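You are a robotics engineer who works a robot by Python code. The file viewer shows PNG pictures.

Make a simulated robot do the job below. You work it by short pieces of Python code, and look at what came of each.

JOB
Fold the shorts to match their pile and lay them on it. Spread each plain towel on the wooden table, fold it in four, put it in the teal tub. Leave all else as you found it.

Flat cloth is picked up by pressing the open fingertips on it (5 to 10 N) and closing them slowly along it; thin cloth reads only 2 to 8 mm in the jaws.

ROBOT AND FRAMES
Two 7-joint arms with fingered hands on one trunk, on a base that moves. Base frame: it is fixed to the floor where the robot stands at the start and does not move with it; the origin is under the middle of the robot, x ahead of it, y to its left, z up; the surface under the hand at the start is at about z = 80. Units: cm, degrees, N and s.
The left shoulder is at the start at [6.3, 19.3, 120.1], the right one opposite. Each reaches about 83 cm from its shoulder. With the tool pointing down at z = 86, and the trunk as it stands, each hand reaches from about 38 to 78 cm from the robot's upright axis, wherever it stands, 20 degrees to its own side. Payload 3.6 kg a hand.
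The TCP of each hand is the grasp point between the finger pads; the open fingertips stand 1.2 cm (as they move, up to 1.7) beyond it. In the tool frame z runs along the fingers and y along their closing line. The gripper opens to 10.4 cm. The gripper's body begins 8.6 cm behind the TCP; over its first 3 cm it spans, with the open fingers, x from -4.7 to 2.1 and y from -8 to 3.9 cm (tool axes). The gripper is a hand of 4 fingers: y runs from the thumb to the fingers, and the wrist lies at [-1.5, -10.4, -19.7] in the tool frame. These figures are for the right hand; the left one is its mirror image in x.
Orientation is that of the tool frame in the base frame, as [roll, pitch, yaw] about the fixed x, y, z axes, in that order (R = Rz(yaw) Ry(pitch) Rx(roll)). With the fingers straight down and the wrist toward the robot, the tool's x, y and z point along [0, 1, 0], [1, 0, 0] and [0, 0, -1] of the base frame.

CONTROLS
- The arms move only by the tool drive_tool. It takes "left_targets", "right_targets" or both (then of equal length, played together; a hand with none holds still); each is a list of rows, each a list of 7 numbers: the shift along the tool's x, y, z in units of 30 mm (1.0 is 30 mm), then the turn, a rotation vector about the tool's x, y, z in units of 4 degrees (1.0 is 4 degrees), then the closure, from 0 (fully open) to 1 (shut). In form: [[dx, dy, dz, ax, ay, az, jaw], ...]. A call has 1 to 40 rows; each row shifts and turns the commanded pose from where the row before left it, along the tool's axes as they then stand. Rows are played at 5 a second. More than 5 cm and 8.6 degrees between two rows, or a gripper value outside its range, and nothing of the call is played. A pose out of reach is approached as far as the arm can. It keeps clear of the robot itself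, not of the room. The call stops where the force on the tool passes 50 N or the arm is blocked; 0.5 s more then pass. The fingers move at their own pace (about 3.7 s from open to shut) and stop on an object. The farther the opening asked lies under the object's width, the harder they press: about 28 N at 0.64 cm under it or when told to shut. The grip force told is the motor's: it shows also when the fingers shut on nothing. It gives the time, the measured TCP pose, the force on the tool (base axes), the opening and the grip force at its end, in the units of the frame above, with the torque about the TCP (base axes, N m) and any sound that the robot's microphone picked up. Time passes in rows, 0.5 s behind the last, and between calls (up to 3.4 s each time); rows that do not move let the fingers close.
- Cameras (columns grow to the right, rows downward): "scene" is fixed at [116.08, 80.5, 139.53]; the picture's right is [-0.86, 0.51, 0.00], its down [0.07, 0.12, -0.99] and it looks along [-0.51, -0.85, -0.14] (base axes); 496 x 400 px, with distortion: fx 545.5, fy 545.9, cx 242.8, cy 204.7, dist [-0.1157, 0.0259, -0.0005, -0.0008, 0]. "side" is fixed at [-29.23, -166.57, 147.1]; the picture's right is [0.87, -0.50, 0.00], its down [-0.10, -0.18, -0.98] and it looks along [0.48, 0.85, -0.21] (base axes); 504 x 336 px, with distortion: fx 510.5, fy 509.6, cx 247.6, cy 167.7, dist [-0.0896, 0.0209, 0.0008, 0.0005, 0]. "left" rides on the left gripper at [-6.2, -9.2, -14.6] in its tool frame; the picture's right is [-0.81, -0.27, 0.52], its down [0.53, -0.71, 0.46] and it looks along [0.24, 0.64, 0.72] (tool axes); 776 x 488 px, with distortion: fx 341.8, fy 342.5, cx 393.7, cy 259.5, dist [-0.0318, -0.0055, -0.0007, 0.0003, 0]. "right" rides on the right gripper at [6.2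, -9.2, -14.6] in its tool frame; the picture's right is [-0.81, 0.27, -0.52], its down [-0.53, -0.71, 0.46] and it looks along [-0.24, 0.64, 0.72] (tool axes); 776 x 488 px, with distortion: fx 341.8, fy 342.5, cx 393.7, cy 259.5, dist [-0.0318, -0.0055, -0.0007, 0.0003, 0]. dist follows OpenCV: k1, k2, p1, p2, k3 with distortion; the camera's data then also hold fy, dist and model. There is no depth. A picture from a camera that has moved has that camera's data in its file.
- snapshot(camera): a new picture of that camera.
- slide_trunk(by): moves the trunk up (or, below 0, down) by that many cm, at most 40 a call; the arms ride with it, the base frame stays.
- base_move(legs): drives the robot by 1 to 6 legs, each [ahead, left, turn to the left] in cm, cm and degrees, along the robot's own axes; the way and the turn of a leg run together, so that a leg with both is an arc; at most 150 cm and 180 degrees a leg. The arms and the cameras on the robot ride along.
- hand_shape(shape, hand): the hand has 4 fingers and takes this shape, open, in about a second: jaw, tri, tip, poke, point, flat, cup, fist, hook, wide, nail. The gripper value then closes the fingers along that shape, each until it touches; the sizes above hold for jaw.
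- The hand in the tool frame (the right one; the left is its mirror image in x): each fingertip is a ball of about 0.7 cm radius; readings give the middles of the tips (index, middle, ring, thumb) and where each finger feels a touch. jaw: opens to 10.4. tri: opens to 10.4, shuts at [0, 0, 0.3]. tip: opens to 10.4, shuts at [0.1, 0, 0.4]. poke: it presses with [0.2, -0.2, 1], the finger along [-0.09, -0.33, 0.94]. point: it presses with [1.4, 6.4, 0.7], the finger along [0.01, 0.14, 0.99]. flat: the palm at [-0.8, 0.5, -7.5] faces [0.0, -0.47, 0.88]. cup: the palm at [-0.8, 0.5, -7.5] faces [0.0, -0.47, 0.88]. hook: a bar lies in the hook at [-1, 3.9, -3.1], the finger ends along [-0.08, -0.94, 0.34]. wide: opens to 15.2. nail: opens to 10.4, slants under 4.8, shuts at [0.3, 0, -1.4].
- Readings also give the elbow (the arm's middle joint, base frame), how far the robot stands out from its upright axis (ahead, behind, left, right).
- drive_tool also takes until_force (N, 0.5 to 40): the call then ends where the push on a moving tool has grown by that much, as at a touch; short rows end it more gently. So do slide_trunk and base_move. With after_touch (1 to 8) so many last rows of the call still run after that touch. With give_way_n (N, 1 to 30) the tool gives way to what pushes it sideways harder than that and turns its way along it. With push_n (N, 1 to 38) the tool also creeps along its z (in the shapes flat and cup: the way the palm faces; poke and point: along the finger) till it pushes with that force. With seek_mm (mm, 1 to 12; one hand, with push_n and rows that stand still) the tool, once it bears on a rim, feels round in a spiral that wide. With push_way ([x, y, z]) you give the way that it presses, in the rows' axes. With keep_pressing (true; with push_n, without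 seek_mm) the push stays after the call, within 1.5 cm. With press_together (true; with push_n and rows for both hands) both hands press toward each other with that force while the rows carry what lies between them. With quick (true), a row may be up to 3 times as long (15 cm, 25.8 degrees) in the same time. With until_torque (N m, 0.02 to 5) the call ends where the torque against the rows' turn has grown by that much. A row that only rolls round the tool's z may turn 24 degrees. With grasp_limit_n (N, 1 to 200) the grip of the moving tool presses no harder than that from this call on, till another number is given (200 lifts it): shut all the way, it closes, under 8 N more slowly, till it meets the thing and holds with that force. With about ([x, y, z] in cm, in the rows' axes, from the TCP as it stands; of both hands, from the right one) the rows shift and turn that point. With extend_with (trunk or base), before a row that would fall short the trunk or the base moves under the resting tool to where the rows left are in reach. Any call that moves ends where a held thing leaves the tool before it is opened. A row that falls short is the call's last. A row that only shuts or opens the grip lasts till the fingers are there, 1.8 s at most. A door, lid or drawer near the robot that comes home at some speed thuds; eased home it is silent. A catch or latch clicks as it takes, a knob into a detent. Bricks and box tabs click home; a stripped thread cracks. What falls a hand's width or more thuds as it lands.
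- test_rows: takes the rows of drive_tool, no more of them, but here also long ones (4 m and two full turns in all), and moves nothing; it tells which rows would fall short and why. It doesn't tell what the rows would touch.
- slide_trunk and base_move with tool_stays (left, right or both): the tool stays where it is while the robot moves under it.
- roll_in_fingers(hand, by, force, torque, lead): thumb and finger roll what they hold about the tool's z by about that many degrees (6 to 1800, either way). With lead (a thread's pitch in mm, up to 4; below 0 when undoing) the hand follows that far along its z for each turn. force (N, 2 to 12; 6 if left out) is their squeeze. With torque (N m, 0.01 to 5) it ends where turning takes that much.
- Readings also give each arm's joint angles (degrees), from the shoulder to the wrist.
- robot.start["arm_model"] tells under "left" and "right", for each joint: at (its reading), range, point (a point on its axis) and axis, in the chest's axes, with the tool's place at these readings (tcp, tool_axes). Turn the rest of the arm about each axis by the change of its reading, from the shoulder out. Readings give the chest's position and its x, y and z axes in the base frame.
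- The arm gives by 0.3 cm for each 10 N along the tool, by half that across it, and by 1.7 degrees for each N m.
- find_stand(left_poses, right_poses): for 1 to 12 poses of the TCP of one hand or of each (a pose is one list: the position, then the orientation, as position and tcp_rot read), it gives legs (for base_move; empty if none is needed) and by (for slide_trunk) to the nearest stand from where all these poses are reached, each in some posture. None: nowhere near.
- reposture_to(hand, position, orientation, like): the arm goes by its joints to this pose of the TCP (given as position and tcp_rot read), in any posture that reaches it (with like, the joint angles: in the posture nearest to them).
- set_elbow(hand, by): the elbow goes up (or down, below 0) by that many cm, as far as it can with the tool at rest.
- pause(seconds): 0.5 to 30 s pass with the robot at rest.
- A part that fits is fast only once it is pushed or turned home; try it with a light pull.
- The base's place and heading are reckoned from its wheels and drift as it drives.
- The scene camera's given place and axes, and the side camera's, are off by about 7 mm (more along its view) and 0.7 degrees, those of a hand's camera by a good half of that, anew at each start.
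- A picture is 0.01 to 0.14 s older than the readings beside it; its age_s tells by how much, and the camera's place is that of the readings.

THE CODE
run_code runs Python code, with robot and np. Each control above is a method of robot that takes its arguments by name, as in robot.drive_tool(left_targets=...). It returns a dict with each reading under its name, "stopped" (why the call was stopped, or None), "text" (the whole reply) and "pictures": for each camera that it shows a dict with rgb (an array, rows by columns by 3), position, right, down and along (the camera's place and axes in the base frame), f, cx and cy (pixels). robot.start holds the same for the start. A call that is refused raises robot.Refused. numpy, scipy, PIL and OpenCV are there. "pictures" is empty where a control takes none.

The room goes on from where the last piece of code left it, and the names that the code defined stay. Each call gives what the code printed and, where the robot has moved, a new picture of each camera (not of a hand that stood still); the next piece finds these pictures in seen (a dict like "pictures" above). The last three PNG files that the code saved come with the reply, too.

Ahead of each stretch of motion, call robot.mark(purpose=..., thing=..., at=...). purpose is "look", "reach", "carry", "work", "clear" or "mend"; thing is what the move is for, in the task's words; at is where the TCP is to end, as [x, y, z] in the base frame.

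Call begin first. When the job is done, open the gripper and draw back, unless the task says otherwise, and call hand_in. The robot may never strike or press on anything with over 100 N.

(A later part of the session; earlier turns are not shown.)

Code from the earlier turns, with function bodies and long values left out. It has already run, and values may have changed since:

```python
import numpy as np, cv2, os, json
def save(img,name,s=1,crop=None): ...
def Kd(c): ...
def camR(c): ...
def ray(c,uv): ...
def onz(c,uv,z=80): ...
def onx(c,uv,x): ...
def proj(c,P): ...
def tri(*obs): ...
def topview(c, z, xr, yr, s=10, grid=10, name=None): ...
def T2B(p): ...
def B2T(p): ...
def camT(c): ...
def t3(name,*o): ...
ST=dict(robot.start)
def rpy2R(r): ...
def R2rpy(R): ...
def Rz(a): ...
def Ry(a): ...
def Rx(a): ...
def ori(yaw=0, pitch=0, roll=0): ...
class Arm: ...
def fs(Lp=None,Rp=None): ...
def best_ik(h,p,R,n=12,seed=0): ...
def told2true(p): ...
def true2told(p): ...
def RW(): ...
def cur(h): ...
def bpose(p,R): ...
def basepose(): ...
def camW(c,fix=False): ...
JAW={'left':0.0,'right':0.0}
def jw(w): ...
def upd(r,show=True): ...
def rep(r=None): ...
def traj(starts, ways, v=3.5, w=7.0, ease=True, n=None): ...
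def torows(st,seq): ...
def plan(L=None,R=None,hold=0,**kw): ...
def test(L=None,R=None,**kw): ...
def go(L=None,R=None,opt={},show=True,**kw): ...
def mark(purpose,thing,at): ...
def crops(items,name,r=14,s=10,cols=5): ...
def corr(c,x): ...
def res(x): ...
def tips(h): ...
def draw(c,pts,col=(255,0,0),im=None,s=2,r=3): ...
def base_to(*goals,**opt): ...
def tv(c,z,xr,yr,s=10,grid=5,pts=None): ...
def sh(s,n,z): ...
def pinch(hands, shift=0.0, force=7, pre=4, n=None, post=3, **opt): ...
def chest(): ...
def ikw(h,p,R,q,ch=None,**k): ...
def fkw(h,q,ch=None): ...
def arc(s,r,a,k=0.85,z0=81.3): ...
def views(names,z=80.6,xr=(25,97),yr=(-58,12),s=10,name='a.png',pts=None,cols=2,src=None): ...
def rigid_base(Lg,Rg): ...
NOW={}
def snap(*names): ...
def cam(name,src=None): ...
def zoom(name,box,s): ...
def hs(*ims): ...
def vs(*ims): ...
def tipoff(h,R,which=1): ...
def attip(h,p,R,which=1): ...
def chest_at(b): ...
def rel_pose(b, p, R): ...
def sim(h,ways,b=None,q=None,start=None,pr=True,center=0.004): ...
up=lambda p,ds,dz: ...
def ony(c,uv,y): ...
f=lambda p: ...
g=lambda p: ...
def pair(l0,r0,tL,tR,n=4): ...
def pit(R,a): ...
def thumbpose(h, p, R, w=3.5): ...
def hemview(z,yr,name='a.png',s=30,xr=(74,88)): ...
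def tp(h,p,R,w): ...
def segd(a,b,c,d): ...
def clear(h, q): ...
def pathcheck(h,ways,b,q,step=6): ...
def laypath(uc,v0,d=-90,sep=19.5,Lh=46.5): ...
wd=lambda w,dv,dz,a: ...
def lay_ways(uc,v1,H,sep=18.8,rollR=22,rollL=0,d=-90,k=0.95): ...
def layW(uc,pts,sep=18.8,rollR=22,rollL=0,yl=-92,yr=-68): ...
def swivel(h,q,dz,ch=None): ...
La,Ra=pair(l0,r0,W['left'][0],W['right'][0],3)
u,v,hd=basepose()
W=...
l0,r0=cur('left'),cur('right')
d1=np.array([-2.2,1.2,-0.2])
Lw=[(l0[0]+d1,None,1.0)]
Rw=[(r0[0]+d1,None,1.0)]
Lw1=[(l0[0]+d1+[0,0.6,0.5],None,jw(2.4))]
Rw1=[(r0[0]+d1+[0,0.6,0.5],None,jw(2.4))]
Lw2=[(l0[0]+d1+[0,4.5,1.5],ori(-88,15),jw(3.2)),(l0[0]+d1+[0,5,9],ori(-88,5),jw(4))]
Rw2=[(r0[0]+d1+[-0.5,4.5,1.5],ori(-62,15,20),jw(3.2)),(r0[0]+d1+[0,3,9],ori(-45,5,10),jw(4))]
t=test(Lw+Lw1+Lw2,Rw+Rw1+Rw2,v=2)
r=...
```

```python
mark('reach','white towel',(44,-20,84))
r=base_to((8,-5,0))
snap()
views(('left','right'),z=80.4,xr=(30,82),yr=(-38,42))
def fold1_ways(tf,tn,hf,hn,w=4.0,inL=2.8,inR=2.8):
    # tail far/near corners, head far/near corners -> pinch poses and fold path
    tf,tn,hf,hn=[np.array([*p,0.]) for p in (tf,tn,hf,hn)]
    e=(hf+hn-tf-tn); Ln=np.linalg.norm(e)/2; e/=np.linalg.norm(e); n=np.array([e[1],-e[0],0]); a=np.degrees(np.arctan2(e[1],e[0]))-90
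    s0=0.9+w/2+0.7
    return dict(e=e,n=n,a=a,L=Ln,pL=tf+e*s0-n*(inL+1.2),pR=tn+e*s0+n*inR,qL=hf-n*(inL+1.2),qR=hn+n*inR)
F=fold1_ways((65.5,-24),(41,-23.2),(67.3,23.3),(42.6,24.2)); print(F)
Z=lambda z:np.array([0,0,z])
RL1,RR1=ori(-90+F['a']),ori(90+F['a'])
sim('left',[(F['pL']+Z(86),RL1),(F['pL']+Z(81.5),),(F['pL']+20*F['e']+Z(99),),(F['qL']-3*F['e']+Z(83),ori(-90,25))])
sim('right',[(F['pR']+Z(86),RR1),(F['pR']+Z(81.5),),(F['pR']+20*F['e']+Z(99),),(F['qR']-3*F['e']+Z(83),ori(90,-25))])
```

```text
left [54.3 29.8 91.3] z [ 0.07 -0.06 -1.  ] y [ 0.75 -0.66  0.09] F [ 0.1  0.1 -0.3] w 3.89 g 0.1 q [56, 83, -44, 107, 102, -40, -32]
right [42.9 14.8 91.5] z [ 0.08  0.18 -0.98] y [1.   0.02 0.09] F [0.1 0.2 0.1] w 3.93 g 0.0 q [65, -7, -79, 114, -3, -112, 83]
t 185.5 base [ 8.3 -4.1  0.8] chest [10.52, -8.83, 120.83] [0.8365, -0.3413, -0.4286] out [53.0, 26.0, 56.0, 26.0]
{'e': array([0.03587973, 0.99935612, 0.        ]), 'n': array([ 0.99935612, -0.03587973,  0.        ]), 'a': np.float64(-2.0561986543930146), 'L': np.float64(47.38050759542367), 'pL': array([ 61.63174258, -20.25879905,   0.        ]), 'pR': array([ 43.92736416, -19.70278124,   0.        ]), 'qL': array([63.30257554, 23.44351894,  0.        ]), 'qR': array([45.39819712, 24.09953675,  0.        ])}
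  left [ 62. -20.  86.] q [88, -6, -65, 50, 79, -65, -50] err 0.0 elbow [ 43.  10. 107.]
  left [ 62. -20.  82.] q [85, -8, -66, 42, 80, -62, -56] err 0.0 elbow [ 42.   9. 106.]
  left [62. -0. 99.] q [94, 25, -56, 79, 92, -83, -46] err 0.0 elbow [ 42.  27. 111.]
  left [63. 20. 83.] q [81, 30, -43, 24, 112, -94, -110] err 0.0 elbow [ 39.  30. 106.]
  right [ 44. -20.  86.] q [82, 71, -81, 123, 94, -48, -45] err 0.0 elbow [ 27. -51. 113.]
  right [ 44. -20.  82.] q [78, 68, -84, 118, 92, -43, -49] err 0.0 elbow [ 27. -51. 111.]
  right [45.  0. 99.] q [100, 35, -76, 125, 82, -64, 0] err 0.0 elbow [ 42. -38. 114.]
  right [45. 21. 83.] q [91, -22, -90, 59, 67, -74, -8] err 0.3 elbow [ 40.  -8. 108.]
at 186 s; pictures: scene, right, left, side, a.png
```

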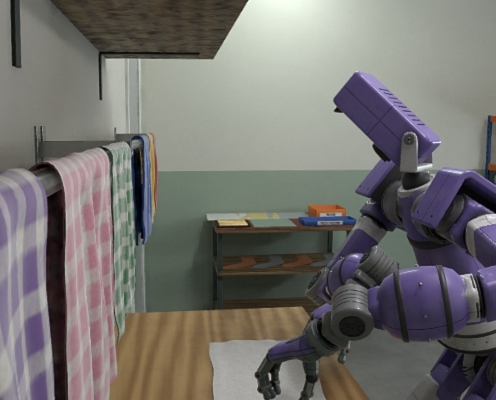

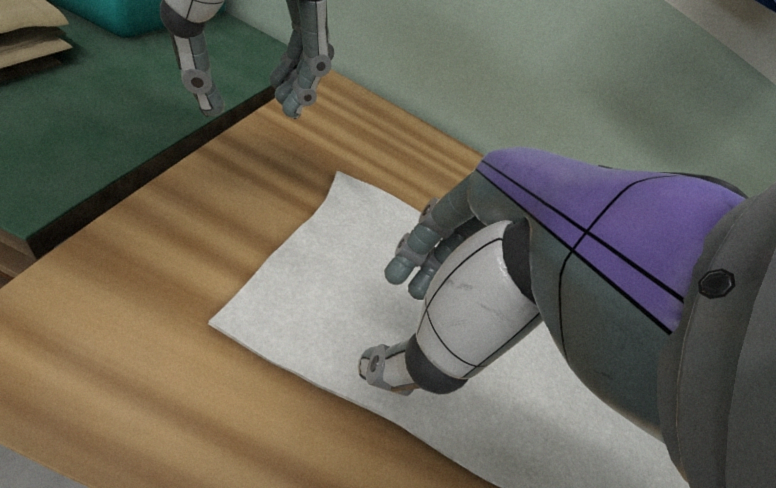

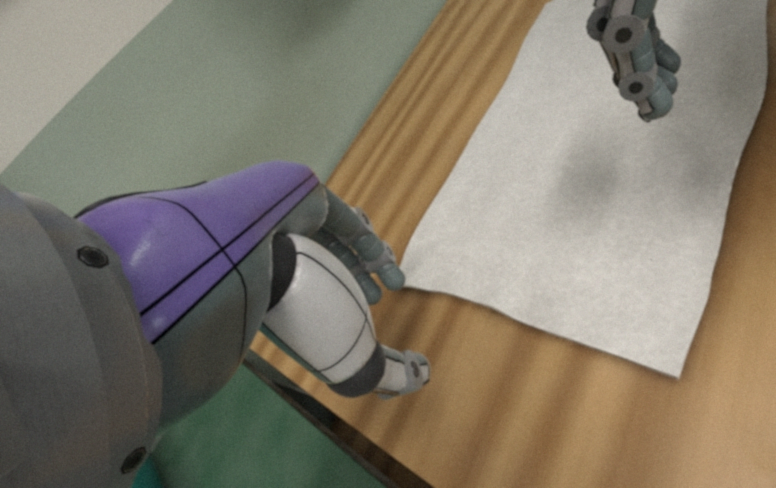

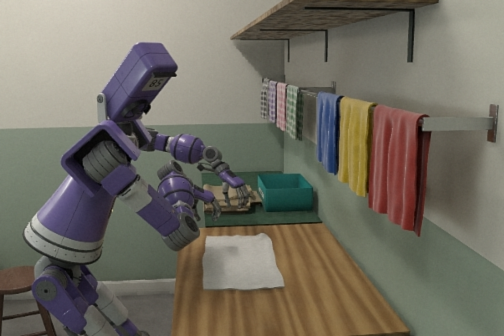

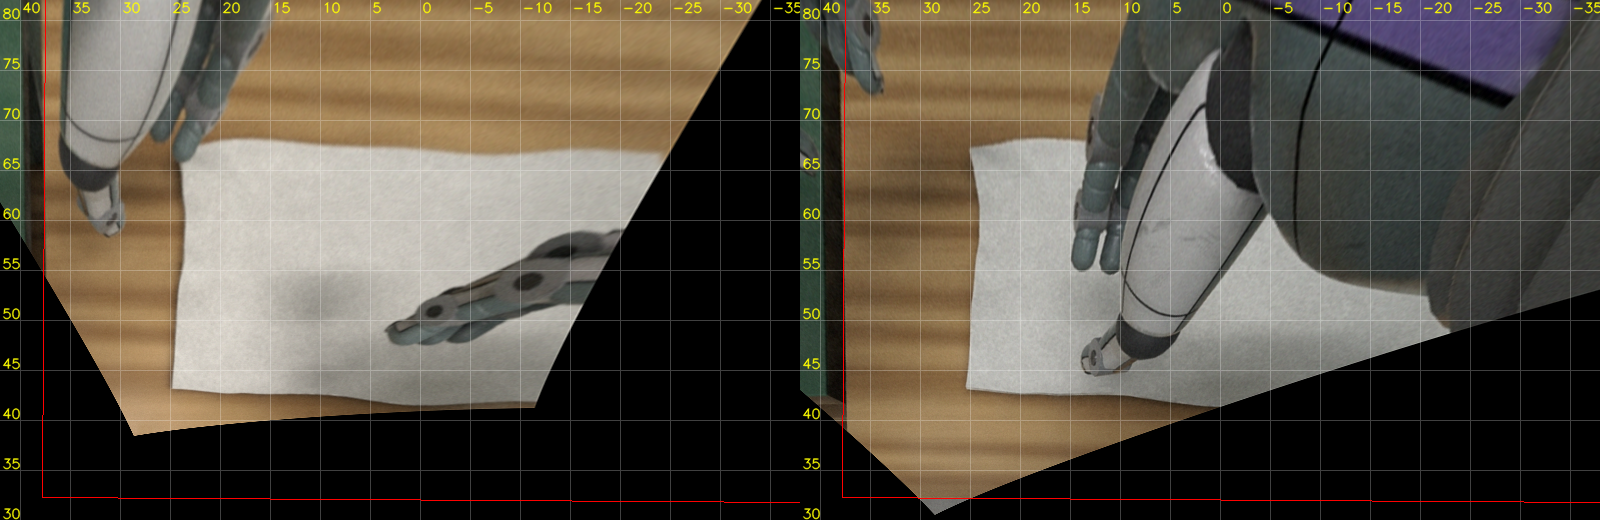

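```python
F=fold1_ways((66.2,-23.0),(41.6,-22.3),(67.7,24.2),(43.1,25.0))
RL1,RR1=ori(-90+F['a']),ori(90+F['a'])
l0,r0=cur('left'),cur('right')
Lw=[((61,2,90.5),ori(-70,3)),(F['pL']+Z(85),RL1,jw(4))]; Rw=[((44,-8,90.5),ori(45,3)),(F['pR']+Z(85),RR1,jw(4))]
t=test(Lw,Rw,v=4.2,w=8)
if 'every row' in t['text']:
    mark('reach','white towel',Rw[-1][0]); r=go(Lw,Rw,v=4.2,w=8)
snap('left','right')
def tipsview(z,xr,yr,s=16,name='a.png',names=('left','right')):
    views(names,z=z,xr=xr,yr=yr,s=s,name=name,pts=np.vstack([tips('left'),tips('right')]))
tipsview(80.4,(34,74),(-32,8))
```

```text
14 rows: every row is in reach
left fingertips at the last pose, as now bent (base frame): [[48.1, -44.4, 84.6], [49.6, -45.2, 84.6], [51.1, -45.9, 84.9], [50.9, -39.7, 84.7]]
right fingertips at the last pose, as now bent (base frame): [[34.1, -32.1, 84.6], [35.6, -32.8, 84.6], [37.2, -33.5, 84.9], [32.3, -37.3, 84.7]]
14 rows
left [ 62.3 -19.2  85. ] z [ 0.  0. -1.] y [-0.03 -1.   -0.  ] F [ 0.4  0.2 -0.1] w 3.91 g 0.0 q [89, -5, -69, 48, 84, -63, -52]
right [ 44.5 -18.8  85. ] z [ 0. -0. -1.] y [0.03 1.   0.  ] F [-0.   0.1  0.1] w 3.93 g 0.0 q [77, 68, -76, 122, 92, -49, -44]
t 188.8 base [ 8.3 -4.1  0.8] chest [10.54, -8.8, 120.8] [0.8363, -0.3412, -0.4291] out [61.0, 26.0, 26.0, 54.0]
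at 189 s; pictures: scene, right, left, side, a.png
```

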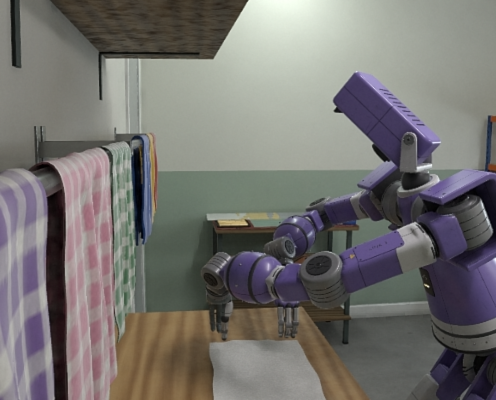

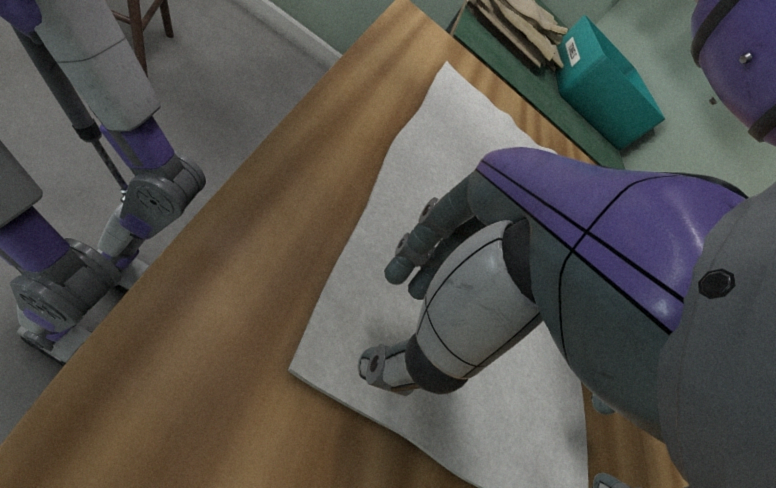

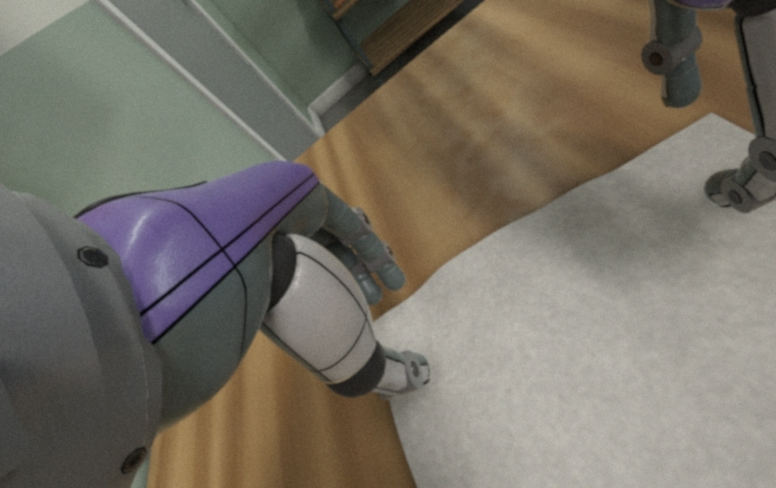

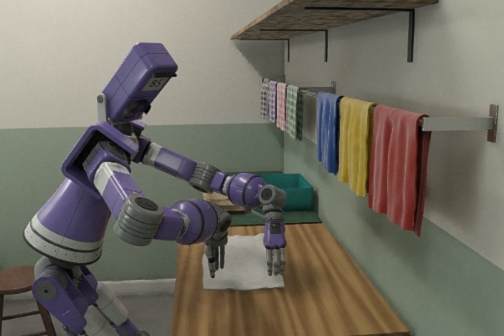

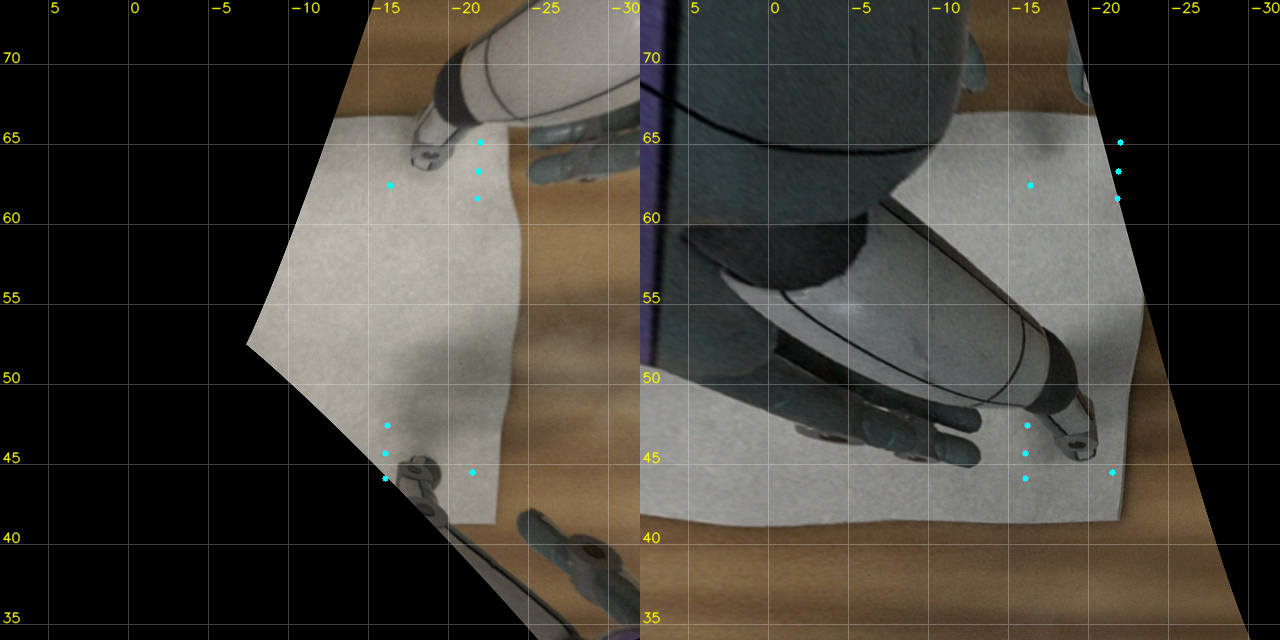

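```python
r=go([(F['pL']+[0,-0.6,82.0],)],[(F['pR']+[0,-0.2,82.0],)],v=1.6,ease=False,show=False)
r=pinch(('left','right'),shift={'left':-2.2,'right':2.2},force=6,pre=3,post=2)
snap('left','right'); tipsview(80.4,(34,74),(-32,8))
```

```text
STOPPED stopped in row 14 (left hand): the held thing left the tool; the commanded pose is now the measured one
left [ 62.4 -17.8  81.3] z [ 0. -0. -1.] y [-0.03 -1.    0.  ] F [0.  1.4 6. ] w 0.0 g 0.0 q [89, -4, -76, 44, 91, -58, -57]
right [ 44.5 -16.8  81.5] z [ 0. -0. -1.] y [0.03 1.   0.  ] F [ 1.  -0.2  2.7] w 0.54 g 27.5 q [74, 63, -78, 118, 86, -46, -43]
t 193.2 base [ 8.3 -4.1  0.8] chest [10.48, -8.76, 120.84] [0.8368, -0.3414, -0.428] out [61.0, 26.0, 26.0, 52.0]
at 193 s; pictures: scene, right, left, side, a.png
```

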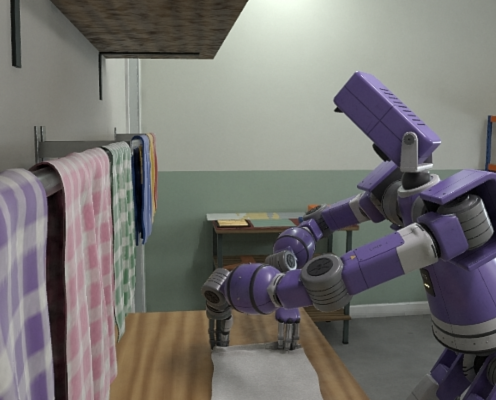

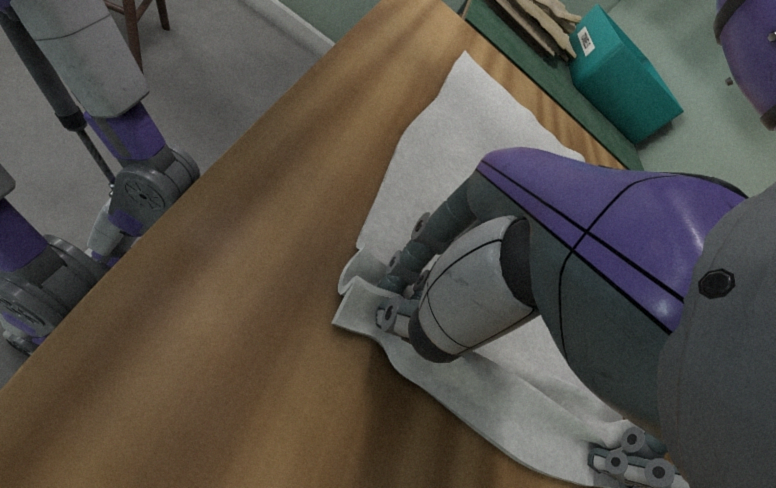

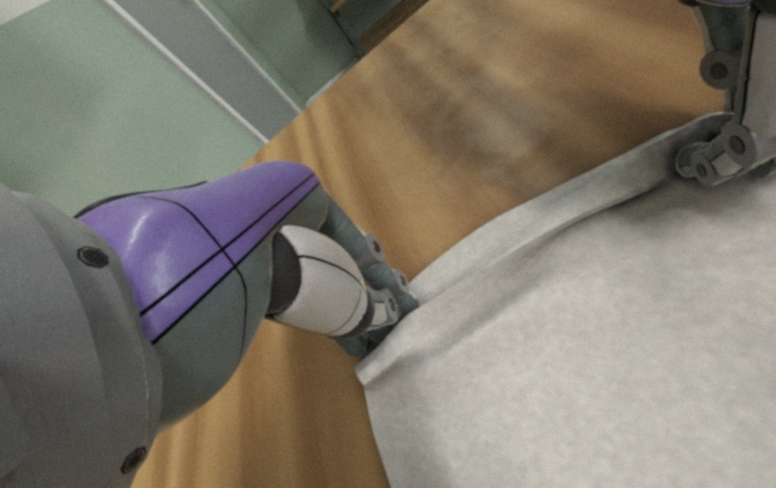

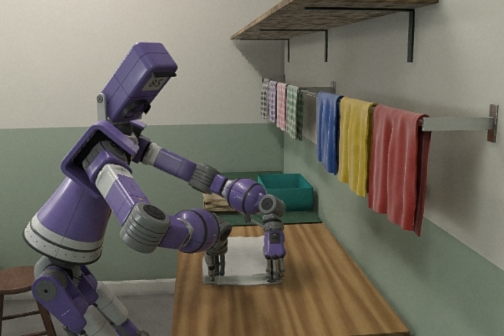

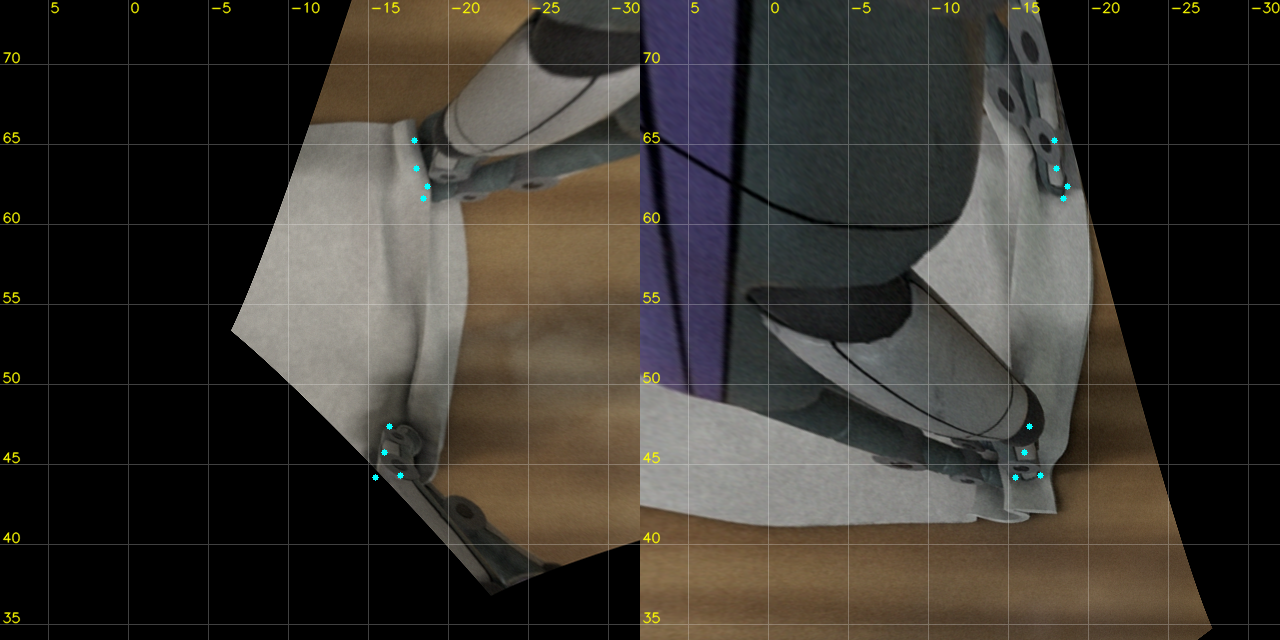

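```python
print(cur('left'),cur('right'),JAW,basepose())
print(tips('left'),tips('right'))
print(F)
```

```text
(array([ 62.43139327, -17.7510939 ,  81.34      ]), array([[ 9.99558338e-01, -2.96662441e-02,  1.74456018e-03],
       [-2.96661989e-02, -9.99559860e-01, -5.17773373e-05],
       [ 1.74532837e-03,  1.22460635e-16, -9.99998477e-01]])) (array([ 44.54349347, -16.75754425,  81.49      ]), array([[-9.99384738e-01,  3.48994967e-02,  3.48852500e-03],
       [ 3.48992841e-02,  9.99390827e-01, -1.21821978e-04],
       [-3.49065142e-03,  1.22406425e-16, -9.99993908e-01]])) {'left': 1.0, 'right': 1.0} (np.float64(8.335434234708906), np.float64(-4.141199840486176), 0.8000000000000007)
[[ 61.62088832 -18.45736012  80.87862189]
 [ 63.48541046 -17.99246887  80.93185067]
 [ 65.25988159 -17.84504588  81.32493931]
 [ 62.39389539 -18.6703861   81.45998236]] [[ 44.16017379 -15.45337212  81.08850146]
 [ 45.76102947 -16.0195861   81.1941557 ]
 [ 47.38147644 -16.30631355  81.34984455]
 [ 44.31406642 -17.01969706  81.52923181]]
{'e': array([0.03173005, 0.99949648, 0.        ]), 'n': array([ 0.99949648, -0.03173005,  0.        ]), 'a': np.float64(-1.8183029644518456), 'L': np.float64(47.27380352795827), 'pL': array([ 62.31624227, -19.2748925 ,   0.        ]), 'pR': array([ 44.5128183 , -18.79065682,   0.        ]), 'qL': array([63.7020141 , 24.32692019,  0.        ]), 'qR': array([45.89859013, 24.91115587,  0.        ])}
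at 193 s; pictures: none, as the robot has not moved
```

```python
snap()
tipsview(81.0,(36,74),(-32,0),s=20)
save(np.hstack([NOW['left']['rgb'],NOW['right']['rgb']]),'b.png')
save(np.vstack([zoom('side',(200,100,440,260),4)]),'c.png')
```

```text
at 193 s; pictures: a.png, b.png, c.png
```

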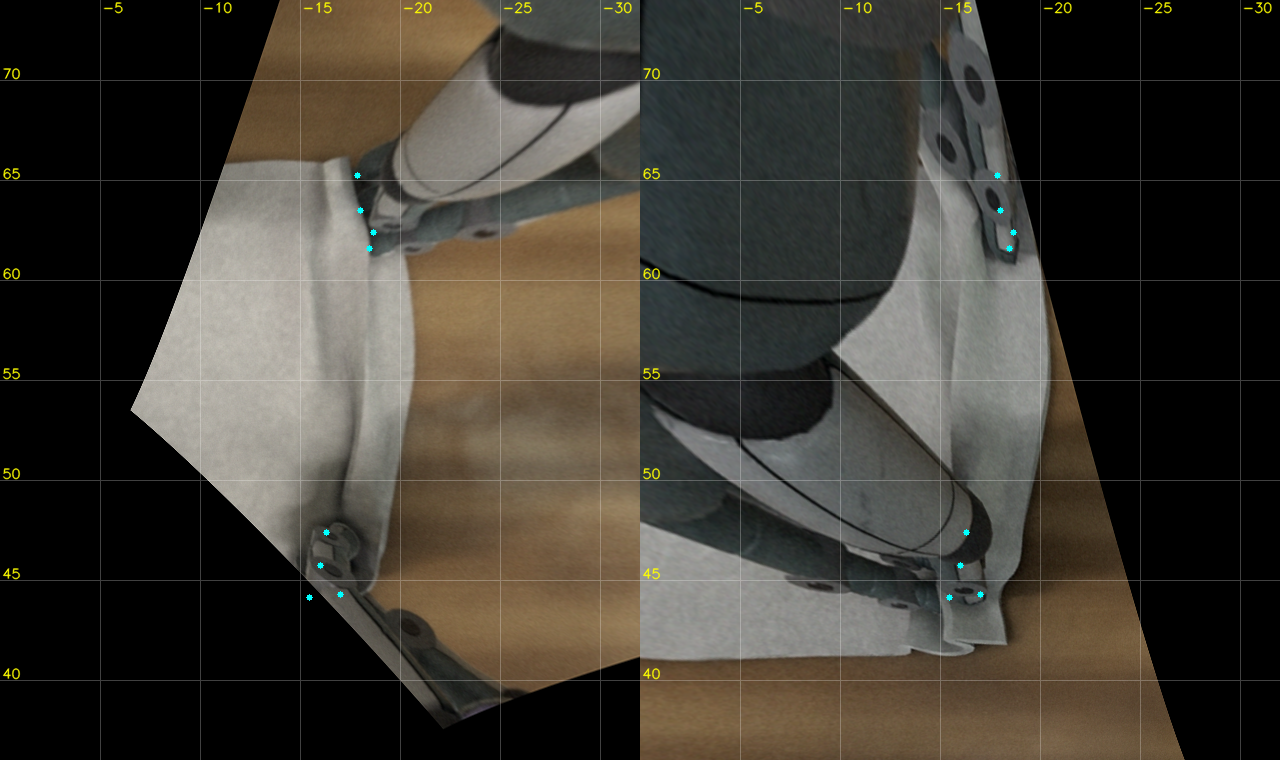

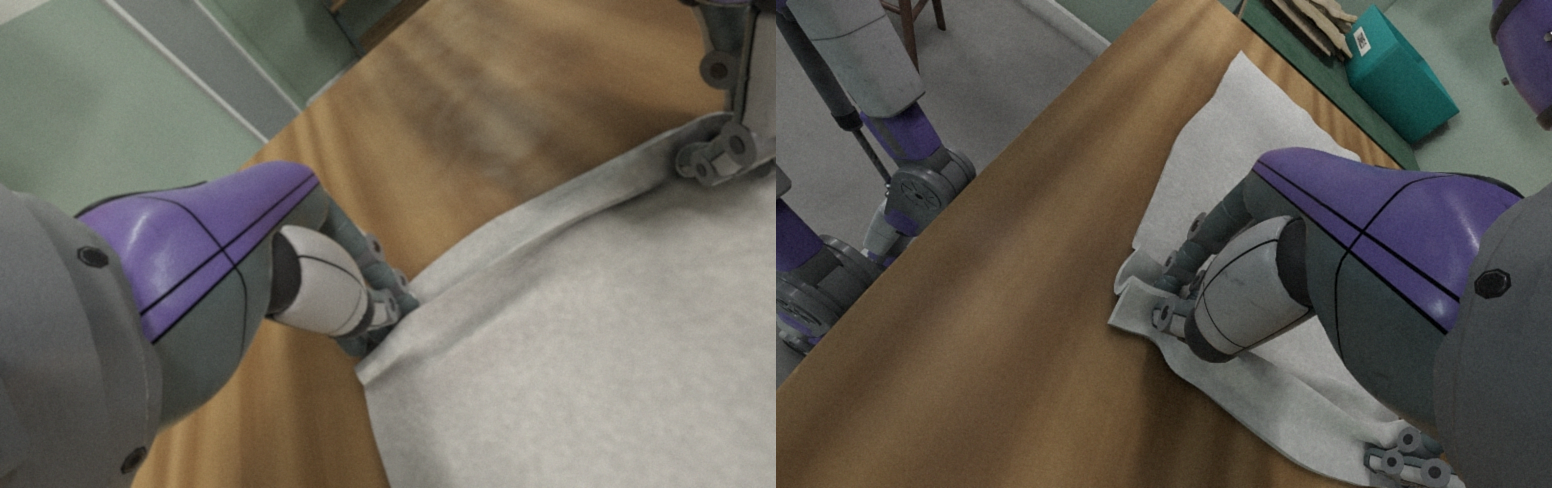

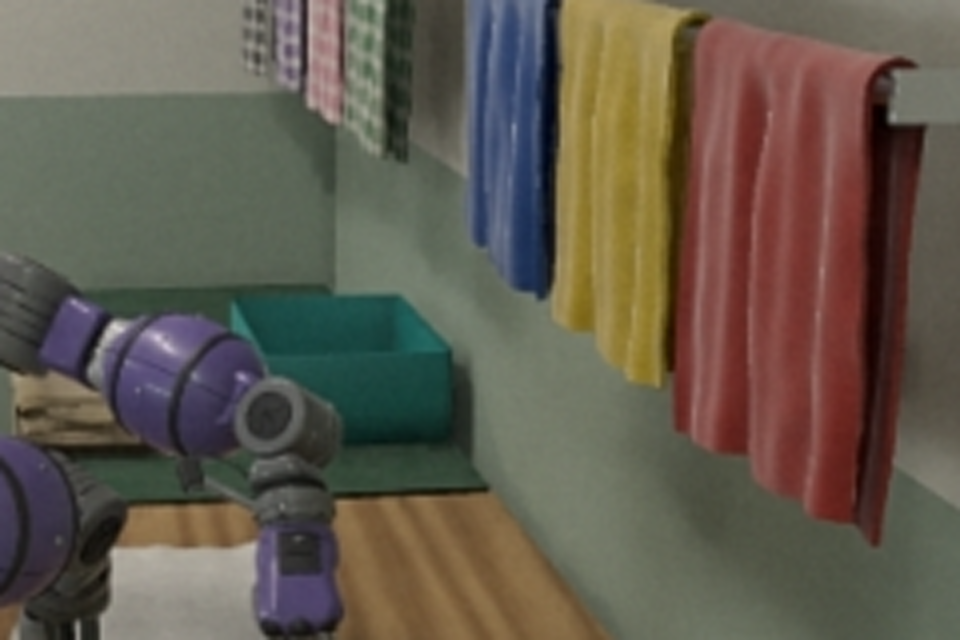

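```python
mark('mend','white towel',(62.4,-16.6,81.4))
r=go([((62.4,-17.8,84.0),None,1.0),((62.4,-16.6,85.0),ori(-92,4),jw(4.5))],n=7,ease=False,hold=3)
snap('left','right')
tipsview(81.0,(36,74),(-32,0),s=20)
save(np.hstack([NOW['left']['rgb'],NOW['right']['rgb']]),'b.png')
print(tips('left'))
```

```text
10 rows
left [ 62.4 -16.6  84.8] z [-0.   -0.07 -1.  ] y [-0.03 -1.    0.07] F [ 0.2  0.2 -0.3] w 4.39 g 0.0 q [91, 3, -77, 54, 96, -57, -55]
right [ 44.6 -16.8  81.5] z [ 0.  0. -1.] y [0.04 1.   0.  ] F [ 1.1 -0.1  3.1] w 0.44 g 28.3 q [74, 63, -78, 118, 86, -46, -43]
t 195.9 base [ 8.3 -4.1  0.8] chest [10.53, -8.81, 120.82] [0.8365, -0.3413, -0.4288] out [61.0, 26.0, 26.0, 53.0]
[[ 61.54800563 -19.61033371  84.42714182]
 [ 63.63227091 -19.80450436  84.55956539]
 [ 64.97549    -19.72206795  84.83354844]
 [ 62.70528522 -13.41189286  84.28349339]]
at 196 s; pictures: scene, left, side, a.png, b.png
```

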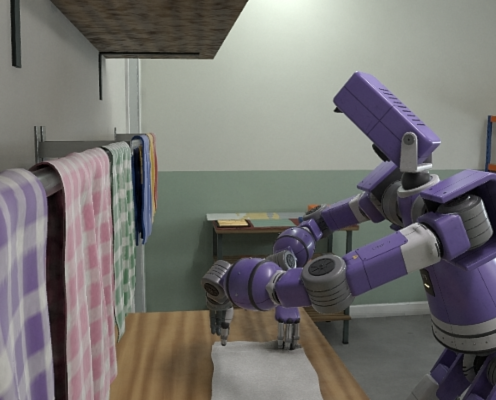

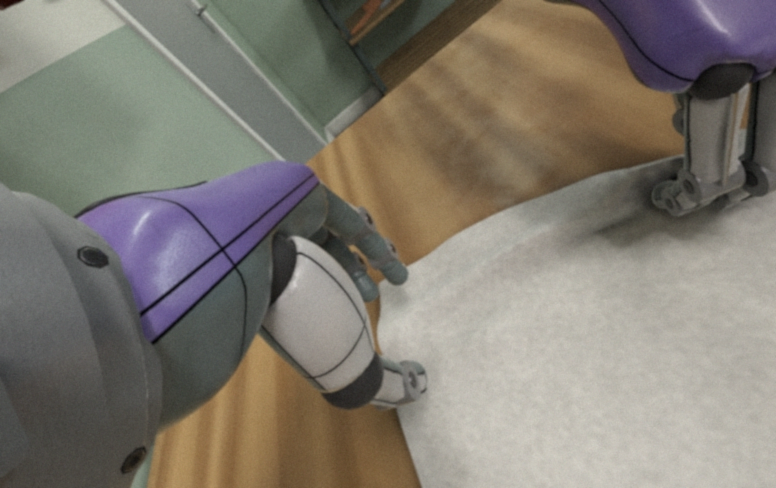

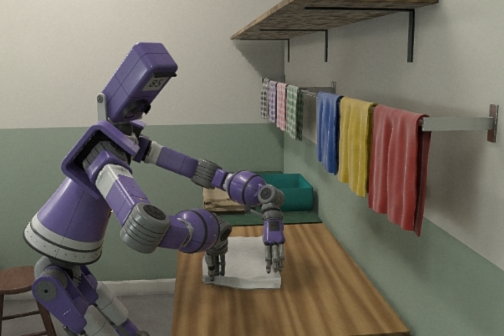

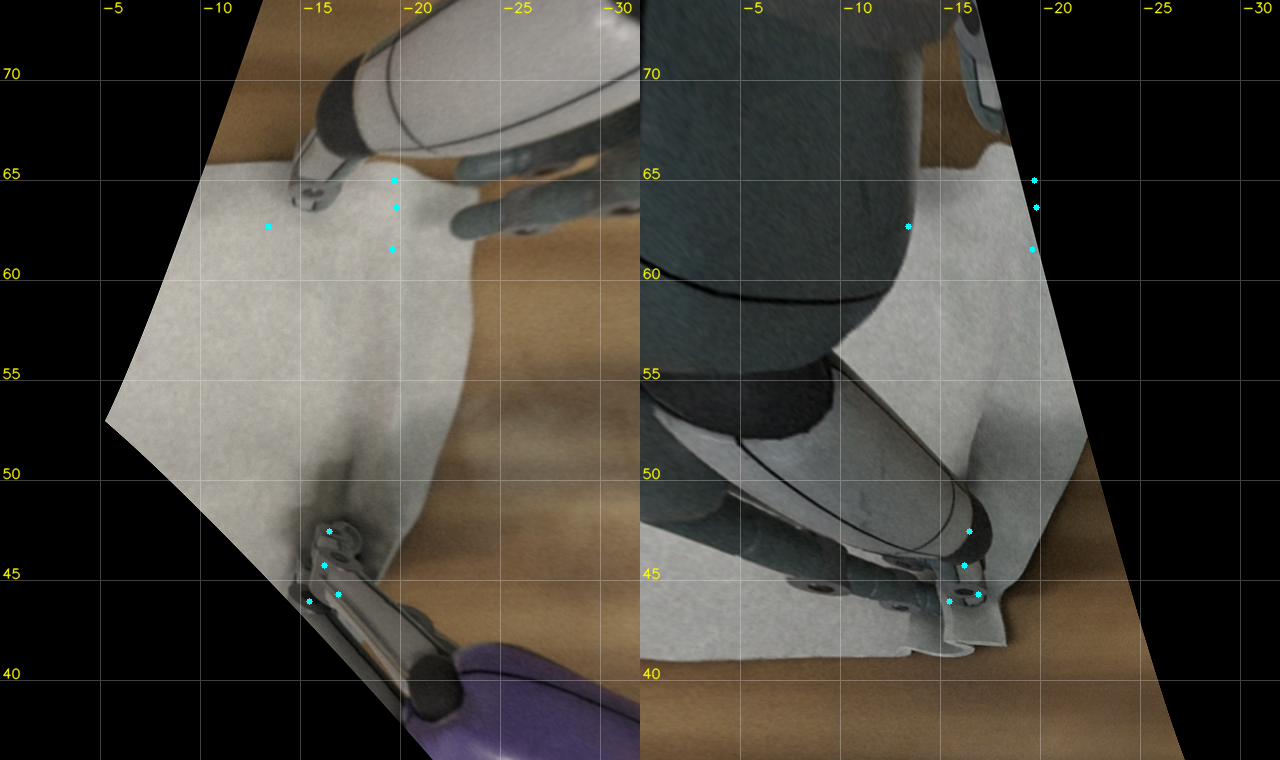

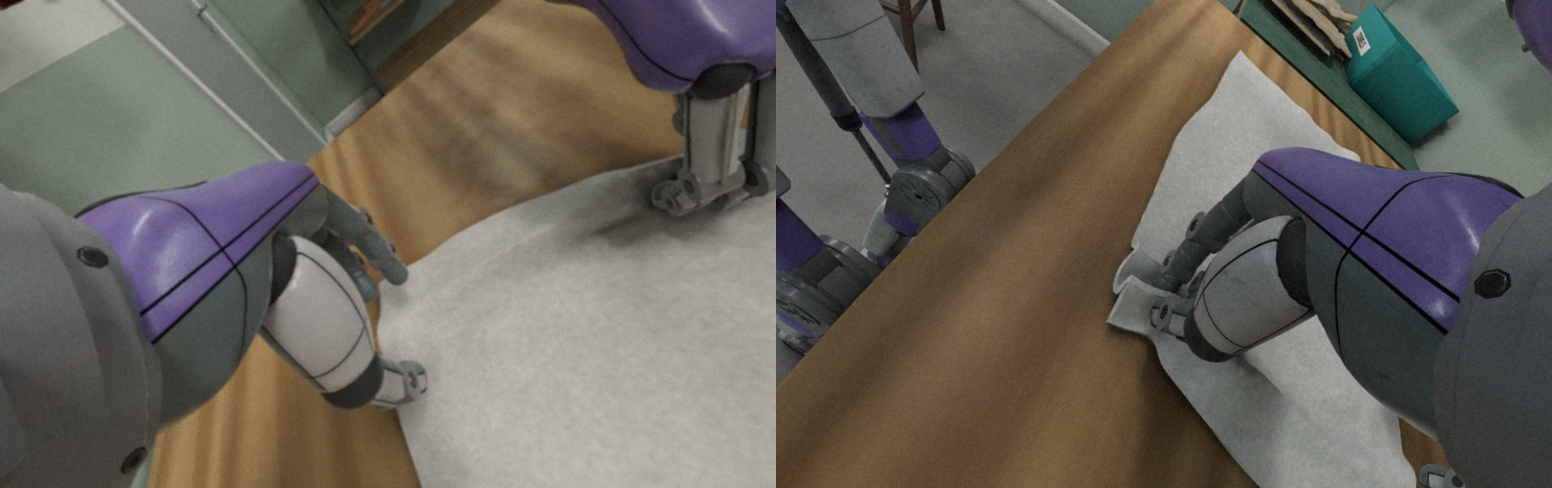

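```python
r=go([((62.3,-19.1,82.4),ori(-92,3),jw(5.0))],n=3,ease=False,show=False)
r=go([((62.3,-19.1,80.7),None,None)],n=4,ease=False,opt=dict(until_force=5))
print(tips('left')); print([ (k,ST[k]) for k in ST if 'touch' in k or 'feel' in k])
print(r['text'])
```

```text
4 rows
STOPPED stopped in row 4 (left hand): the force on the tool changed by as much as was asked; the commanded pose now lies on the row's line, as far along as the tool got
left [ 62.3 -19.2  81.6] z [-0.01 -0.05 -1.  ] y [-0.03 -1.    0.05] F [0.3 0.6 1.2] w 4.95 g 0.0 q [92, -4, -83, 42, 103, -53, -61]
right [ 44.6 -16.8  81.5] z [ 0. -0. -1.] y [0.04 1.   0.  ] F [ 0.6 -0.1  1.4] w 0.44 g 27.7 q [74, 63, -78, 118, 86, -46, -42]
t 198.2 base [ 8.3 -4.1  0.8] chest [10.51, -8.8, 120.8] [0.8364, -0.3413, -0.4289] out [61.0, 26.0, 26.0, 53.0]
[[ 61.61830922 -22.26993853  81.32082582]
 [ 63.30545838 -22.3860982   81.36809785]
 [ 64.91882746 -22.35301788  81.71816342]
 [ 62.38662906 -15.71644033  81.07294281]]
[('left_touch', [None, None, None, [-0.3, -2.83, 1.22]])]
t: 198.2
left_position: [49.72, -42.16, 81.57]
left_tcp_rot: [176.9, 0.2, -25.2]
left_ft_force: [0.5, 0.4, 1.2]
left_torque: [0.02, 0.01, -0.01]
left_width: 4.95
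left_gripper_force: 0.0
left_shape: jaw
left_fingertips: [[-0.58, 3.11, 0.42], [1.11, 3.17, 0.37], [2.72, 3.1, 0.01], [-0.04, -3.47, 0.31]]
left_joint angles: [91.5, -4.2, -83.2, 42.4, 102.6, -53.3, -60.6]
left_elbow: [43.8, -7.2, 107.7]
right_position: [34.36, -32.98, 81.54]
right_tcp_rot: [180.0, 0.2, 154.7]
right_ft_force: [0.5, -0.3, 1.4]
right_torque: [0.03, 0.02, 0.02]
right_width: 0.44
right_gripper_force: 27.7
right_shape: jaw
right_fingertips: [[0.8, 1.29, 0.57], [-1.07, 0.64, 0.28], [-2.8, 0.46, 0.1], [0.32, -0.12, 0.03]]
right_joint angles: [73.9, 62.7, -78.2, 118.2, 85.8, -46.3, -42.4]
right_elbow: [7.0, -56.7, 109.2]
left joints allow a turn about the tool's z of: [10.0, -20.0]
trunk travel left (down, up): [-43.1, 10.5]
robot x, y, heading: [6.03, -7.09, -22.4]
stands out: [61.0, 26.0, 26.0, 53.0]
chest position: [10.51, -8.8, 120.8]
chest axes: [[0.8364, -0.3413, -0.4289], [0.3778, 0.9259, -0.0001], [0.3971, -0.1619, 0.9034]]
stops so far: 1
stopped in row 4 (left hand): the force on the tool changed by as much as was asked; the commanded pose now lies on the row's line, as far along as the tool got
at 198 s; pictures: scene, left, side
```

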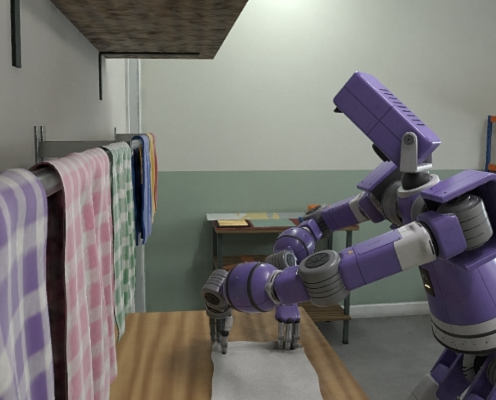

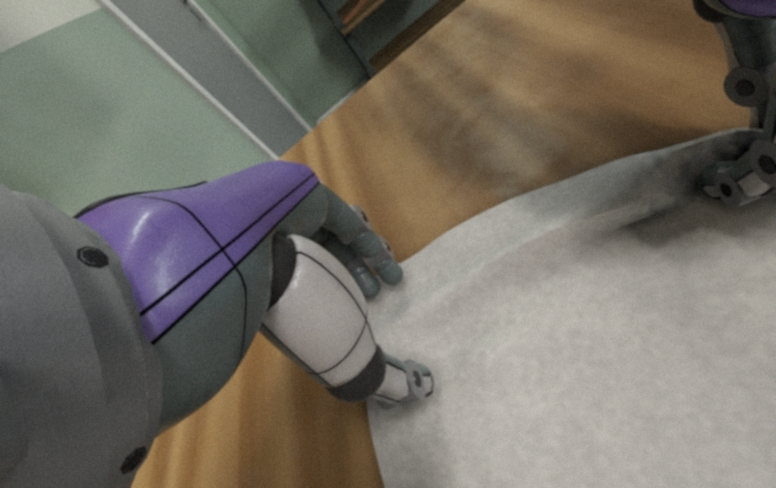

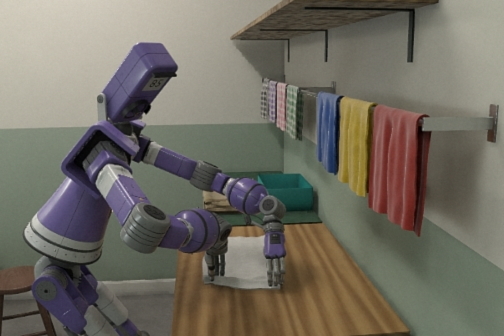

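```python
j0=JAW['left']; n=12
rows=[[0,0,0,0.2,0,0,j0]]*2+[[0,0,0,0,0,0,j0]]*3+[[0,-1.0/3/n,0,0,0,0,j0+(1-j0)*(i+1)/n] for i in range(n)]+[[0,0,0,0,0,0,1.0]]*3
r=robot.drive_tool(left_targets=rows,push_n=8); JAW['left']=1.0; upd(r)
print(tips('left')); print([ (k,ST[k]) for k in ST if 'touch' in k])
snap('left','right')
tipsview(81.0,(36,74),(-32,0),s=20)
```

```text
left [ 62.3 -18.3  81.2] z [ 0.   -0.03 -1.  ] y [-0.04 -1.    0.03] F [-1.4 -1.6  7.5] w 1.1 g 28.7 q [91, -3, -84, 44, 101, -54, -60]
right [ 44.6 -16.8  81.5] z [ 0. -0. -1.] y [0.04 1.   0.  ] F [ 0.1 -0.1  1.7] w 0.42 g 28.3 q [74, 63, -78, 118, 86, -46, -42]
t 204.8 base [ 8.3 -4.1  0.8] chest [10.45, -8.79, 120.81] [0.8366, -0.3414, -0.4284] out [61.0, 26.0, 26.0, 52.0]
[[ 62.11421559 -19.73059568  81.07203539]
 [ 63.36220946 -19.55203299  80.94742937]
 [ 64.88666612 -19.19156843  81.23776917]
 [ 62.36276248 -17.94486186  81.17917638]]
[('left_touch', [None, None, None, [-0.3, -2.83, 1.22]])]
at 205 s; pictures: scene, left, side, a.png
```

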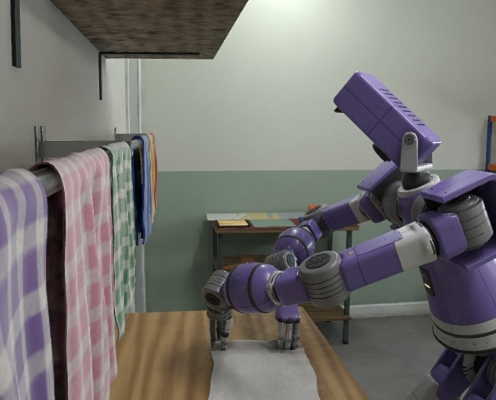

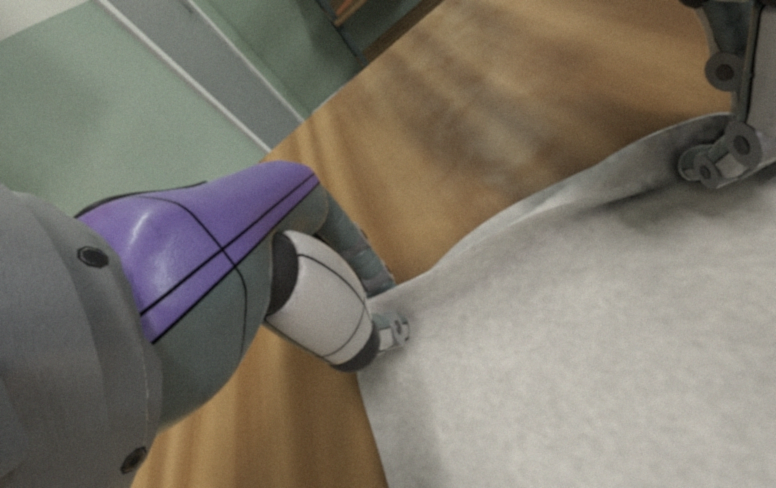

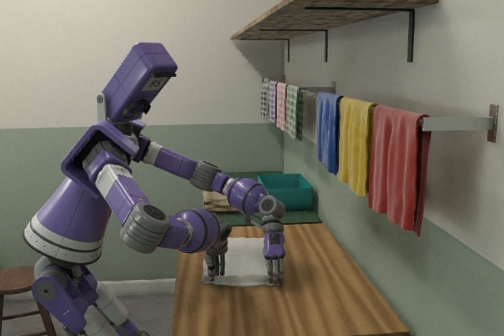

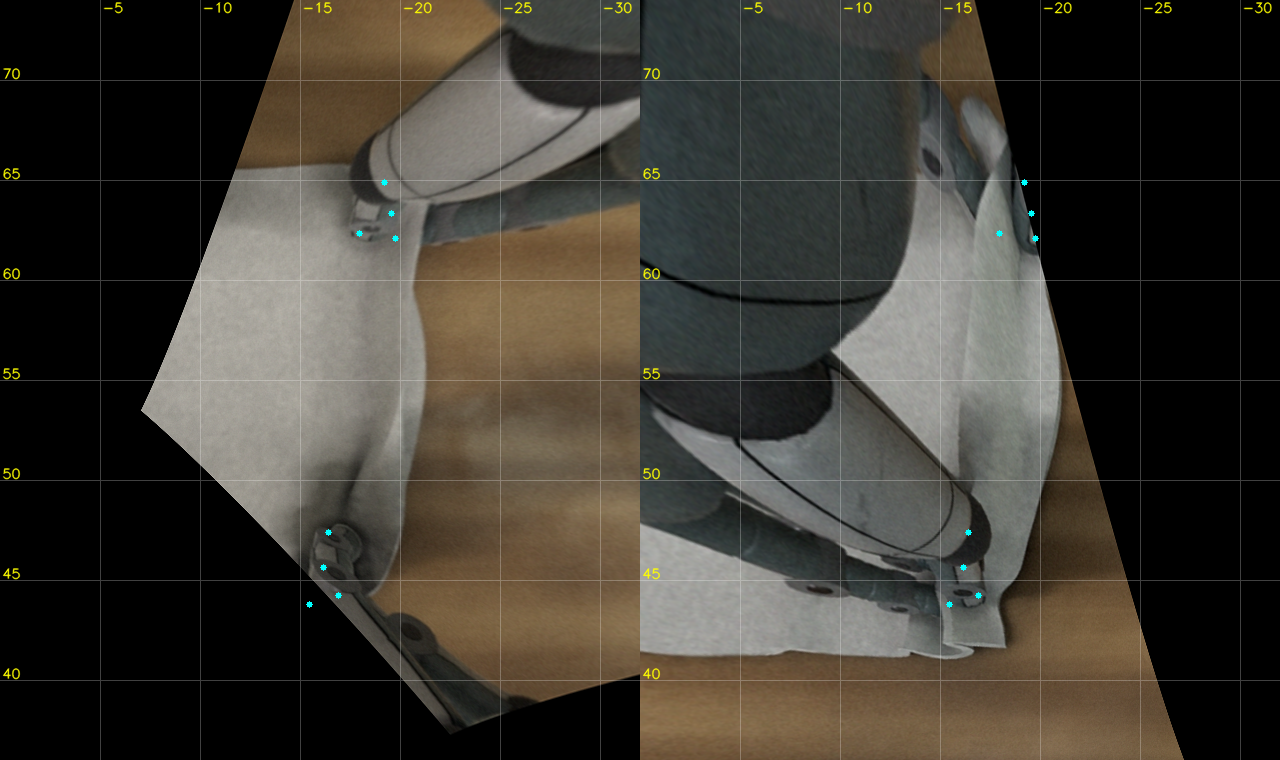

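```python
snap()
views(['right','side','scene'],z=80.5,xr=(34,76),yr=(-28,34),s=10,pts=[(67.7,24.2),(43.1,25.0)])
pl,Rl=cur('left'); pr,Rr=cur('right')
def foldpath(h,p0,q,yaw,pend,apex=99,zend=83.0):
    # triangular path from p0 to q
    p0=np.array(p0,float); q=np.array([q[0],q[1],zend]); out=[]
    for t,z,pt in ((0.1,p0[2]+4.5,0.1),(0.42,apex-1.5,0.4),(0.55,apex,0.55),(0.9,zend+3.2,0.95),(1,zend,1)):
        m=p0+(q-p0)*t; out.append((np.array([m[0],m[1],z]),ori(yaw,pend*pt)))
    return out
WL=foldpath('left',pl,(63.6,19.2),-92,8); WR=foldpath('right',pr,(45.75,19.5),88,-8)
test(WL,WR,v=2.6)
sim('left',WL); sim('right',WR)
```

```text
22 rows: every row is in reach
left fingertips at the last pose, as now bent (base frame): [[65.3, -8.5, 82.6], [66.5, -8.8, 82.6], [68.1, -9.1, 82.8], [66.3, -6.9, 82.7]]
right fingertips at the last pose, as now bent (base frame): [[49.6, 1.3, 82.3], [51.1, 0.0, 82.6], [52.5, -1.0, 82.8], [49.5, -0.2, 83.0]]
  left [ 62. -15.  86.] q [96, 6, -84, 58, 100, -56, -52] err 0.0 elbow [ 44.  16. 110.]
  left [63. -3. 98.] q [103, 27, -76, 77, 107, -68, -50] err 0.0 elbow [ 43.  28. 115.]
  left [63.  2. 99.] q [103, 34, -73, 78, 111, -71, -55] err 0.0 elbow [ 41.  31. 115.]
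  left [63. 15. 86.] q [88, 40, -70, 61, 116, -74, -85] err 0.0 elbow [ 37.  34. 109.]
  left [64. 19. 83.] q [86, 39, -68, 49, 117, -77, -95] err 0.0 elbow [ 38.  33. 108.]
  right [ 45. -13.  86.] q [79, 59, -77, 123, 82, -53, -30] err 0.0 elbow [ 31. -48. 110.]
  right [45. -2. 98.] q [96, 36, -73, 124, 81, -69, -3] err 0.0 elbow [ 41. -39. 112.]
  right [45.  3. 99.] q [99, 26, -74, 119, 80, -72, 3] err 0.0 elbow [ 44. -34. 113.]
  right [46. 16. 86.] q [91, 2, -87, 91, 65, -63, 1] err 0.0 elbow [ 44. -21. 107.]
  right [46. 20. 83.] q [88, -6, -89, 79, 63, -60, -2] err 0.0 elbow [ 42. -17. 106.]
at 205 s; pictures: scene, side, a.png
```

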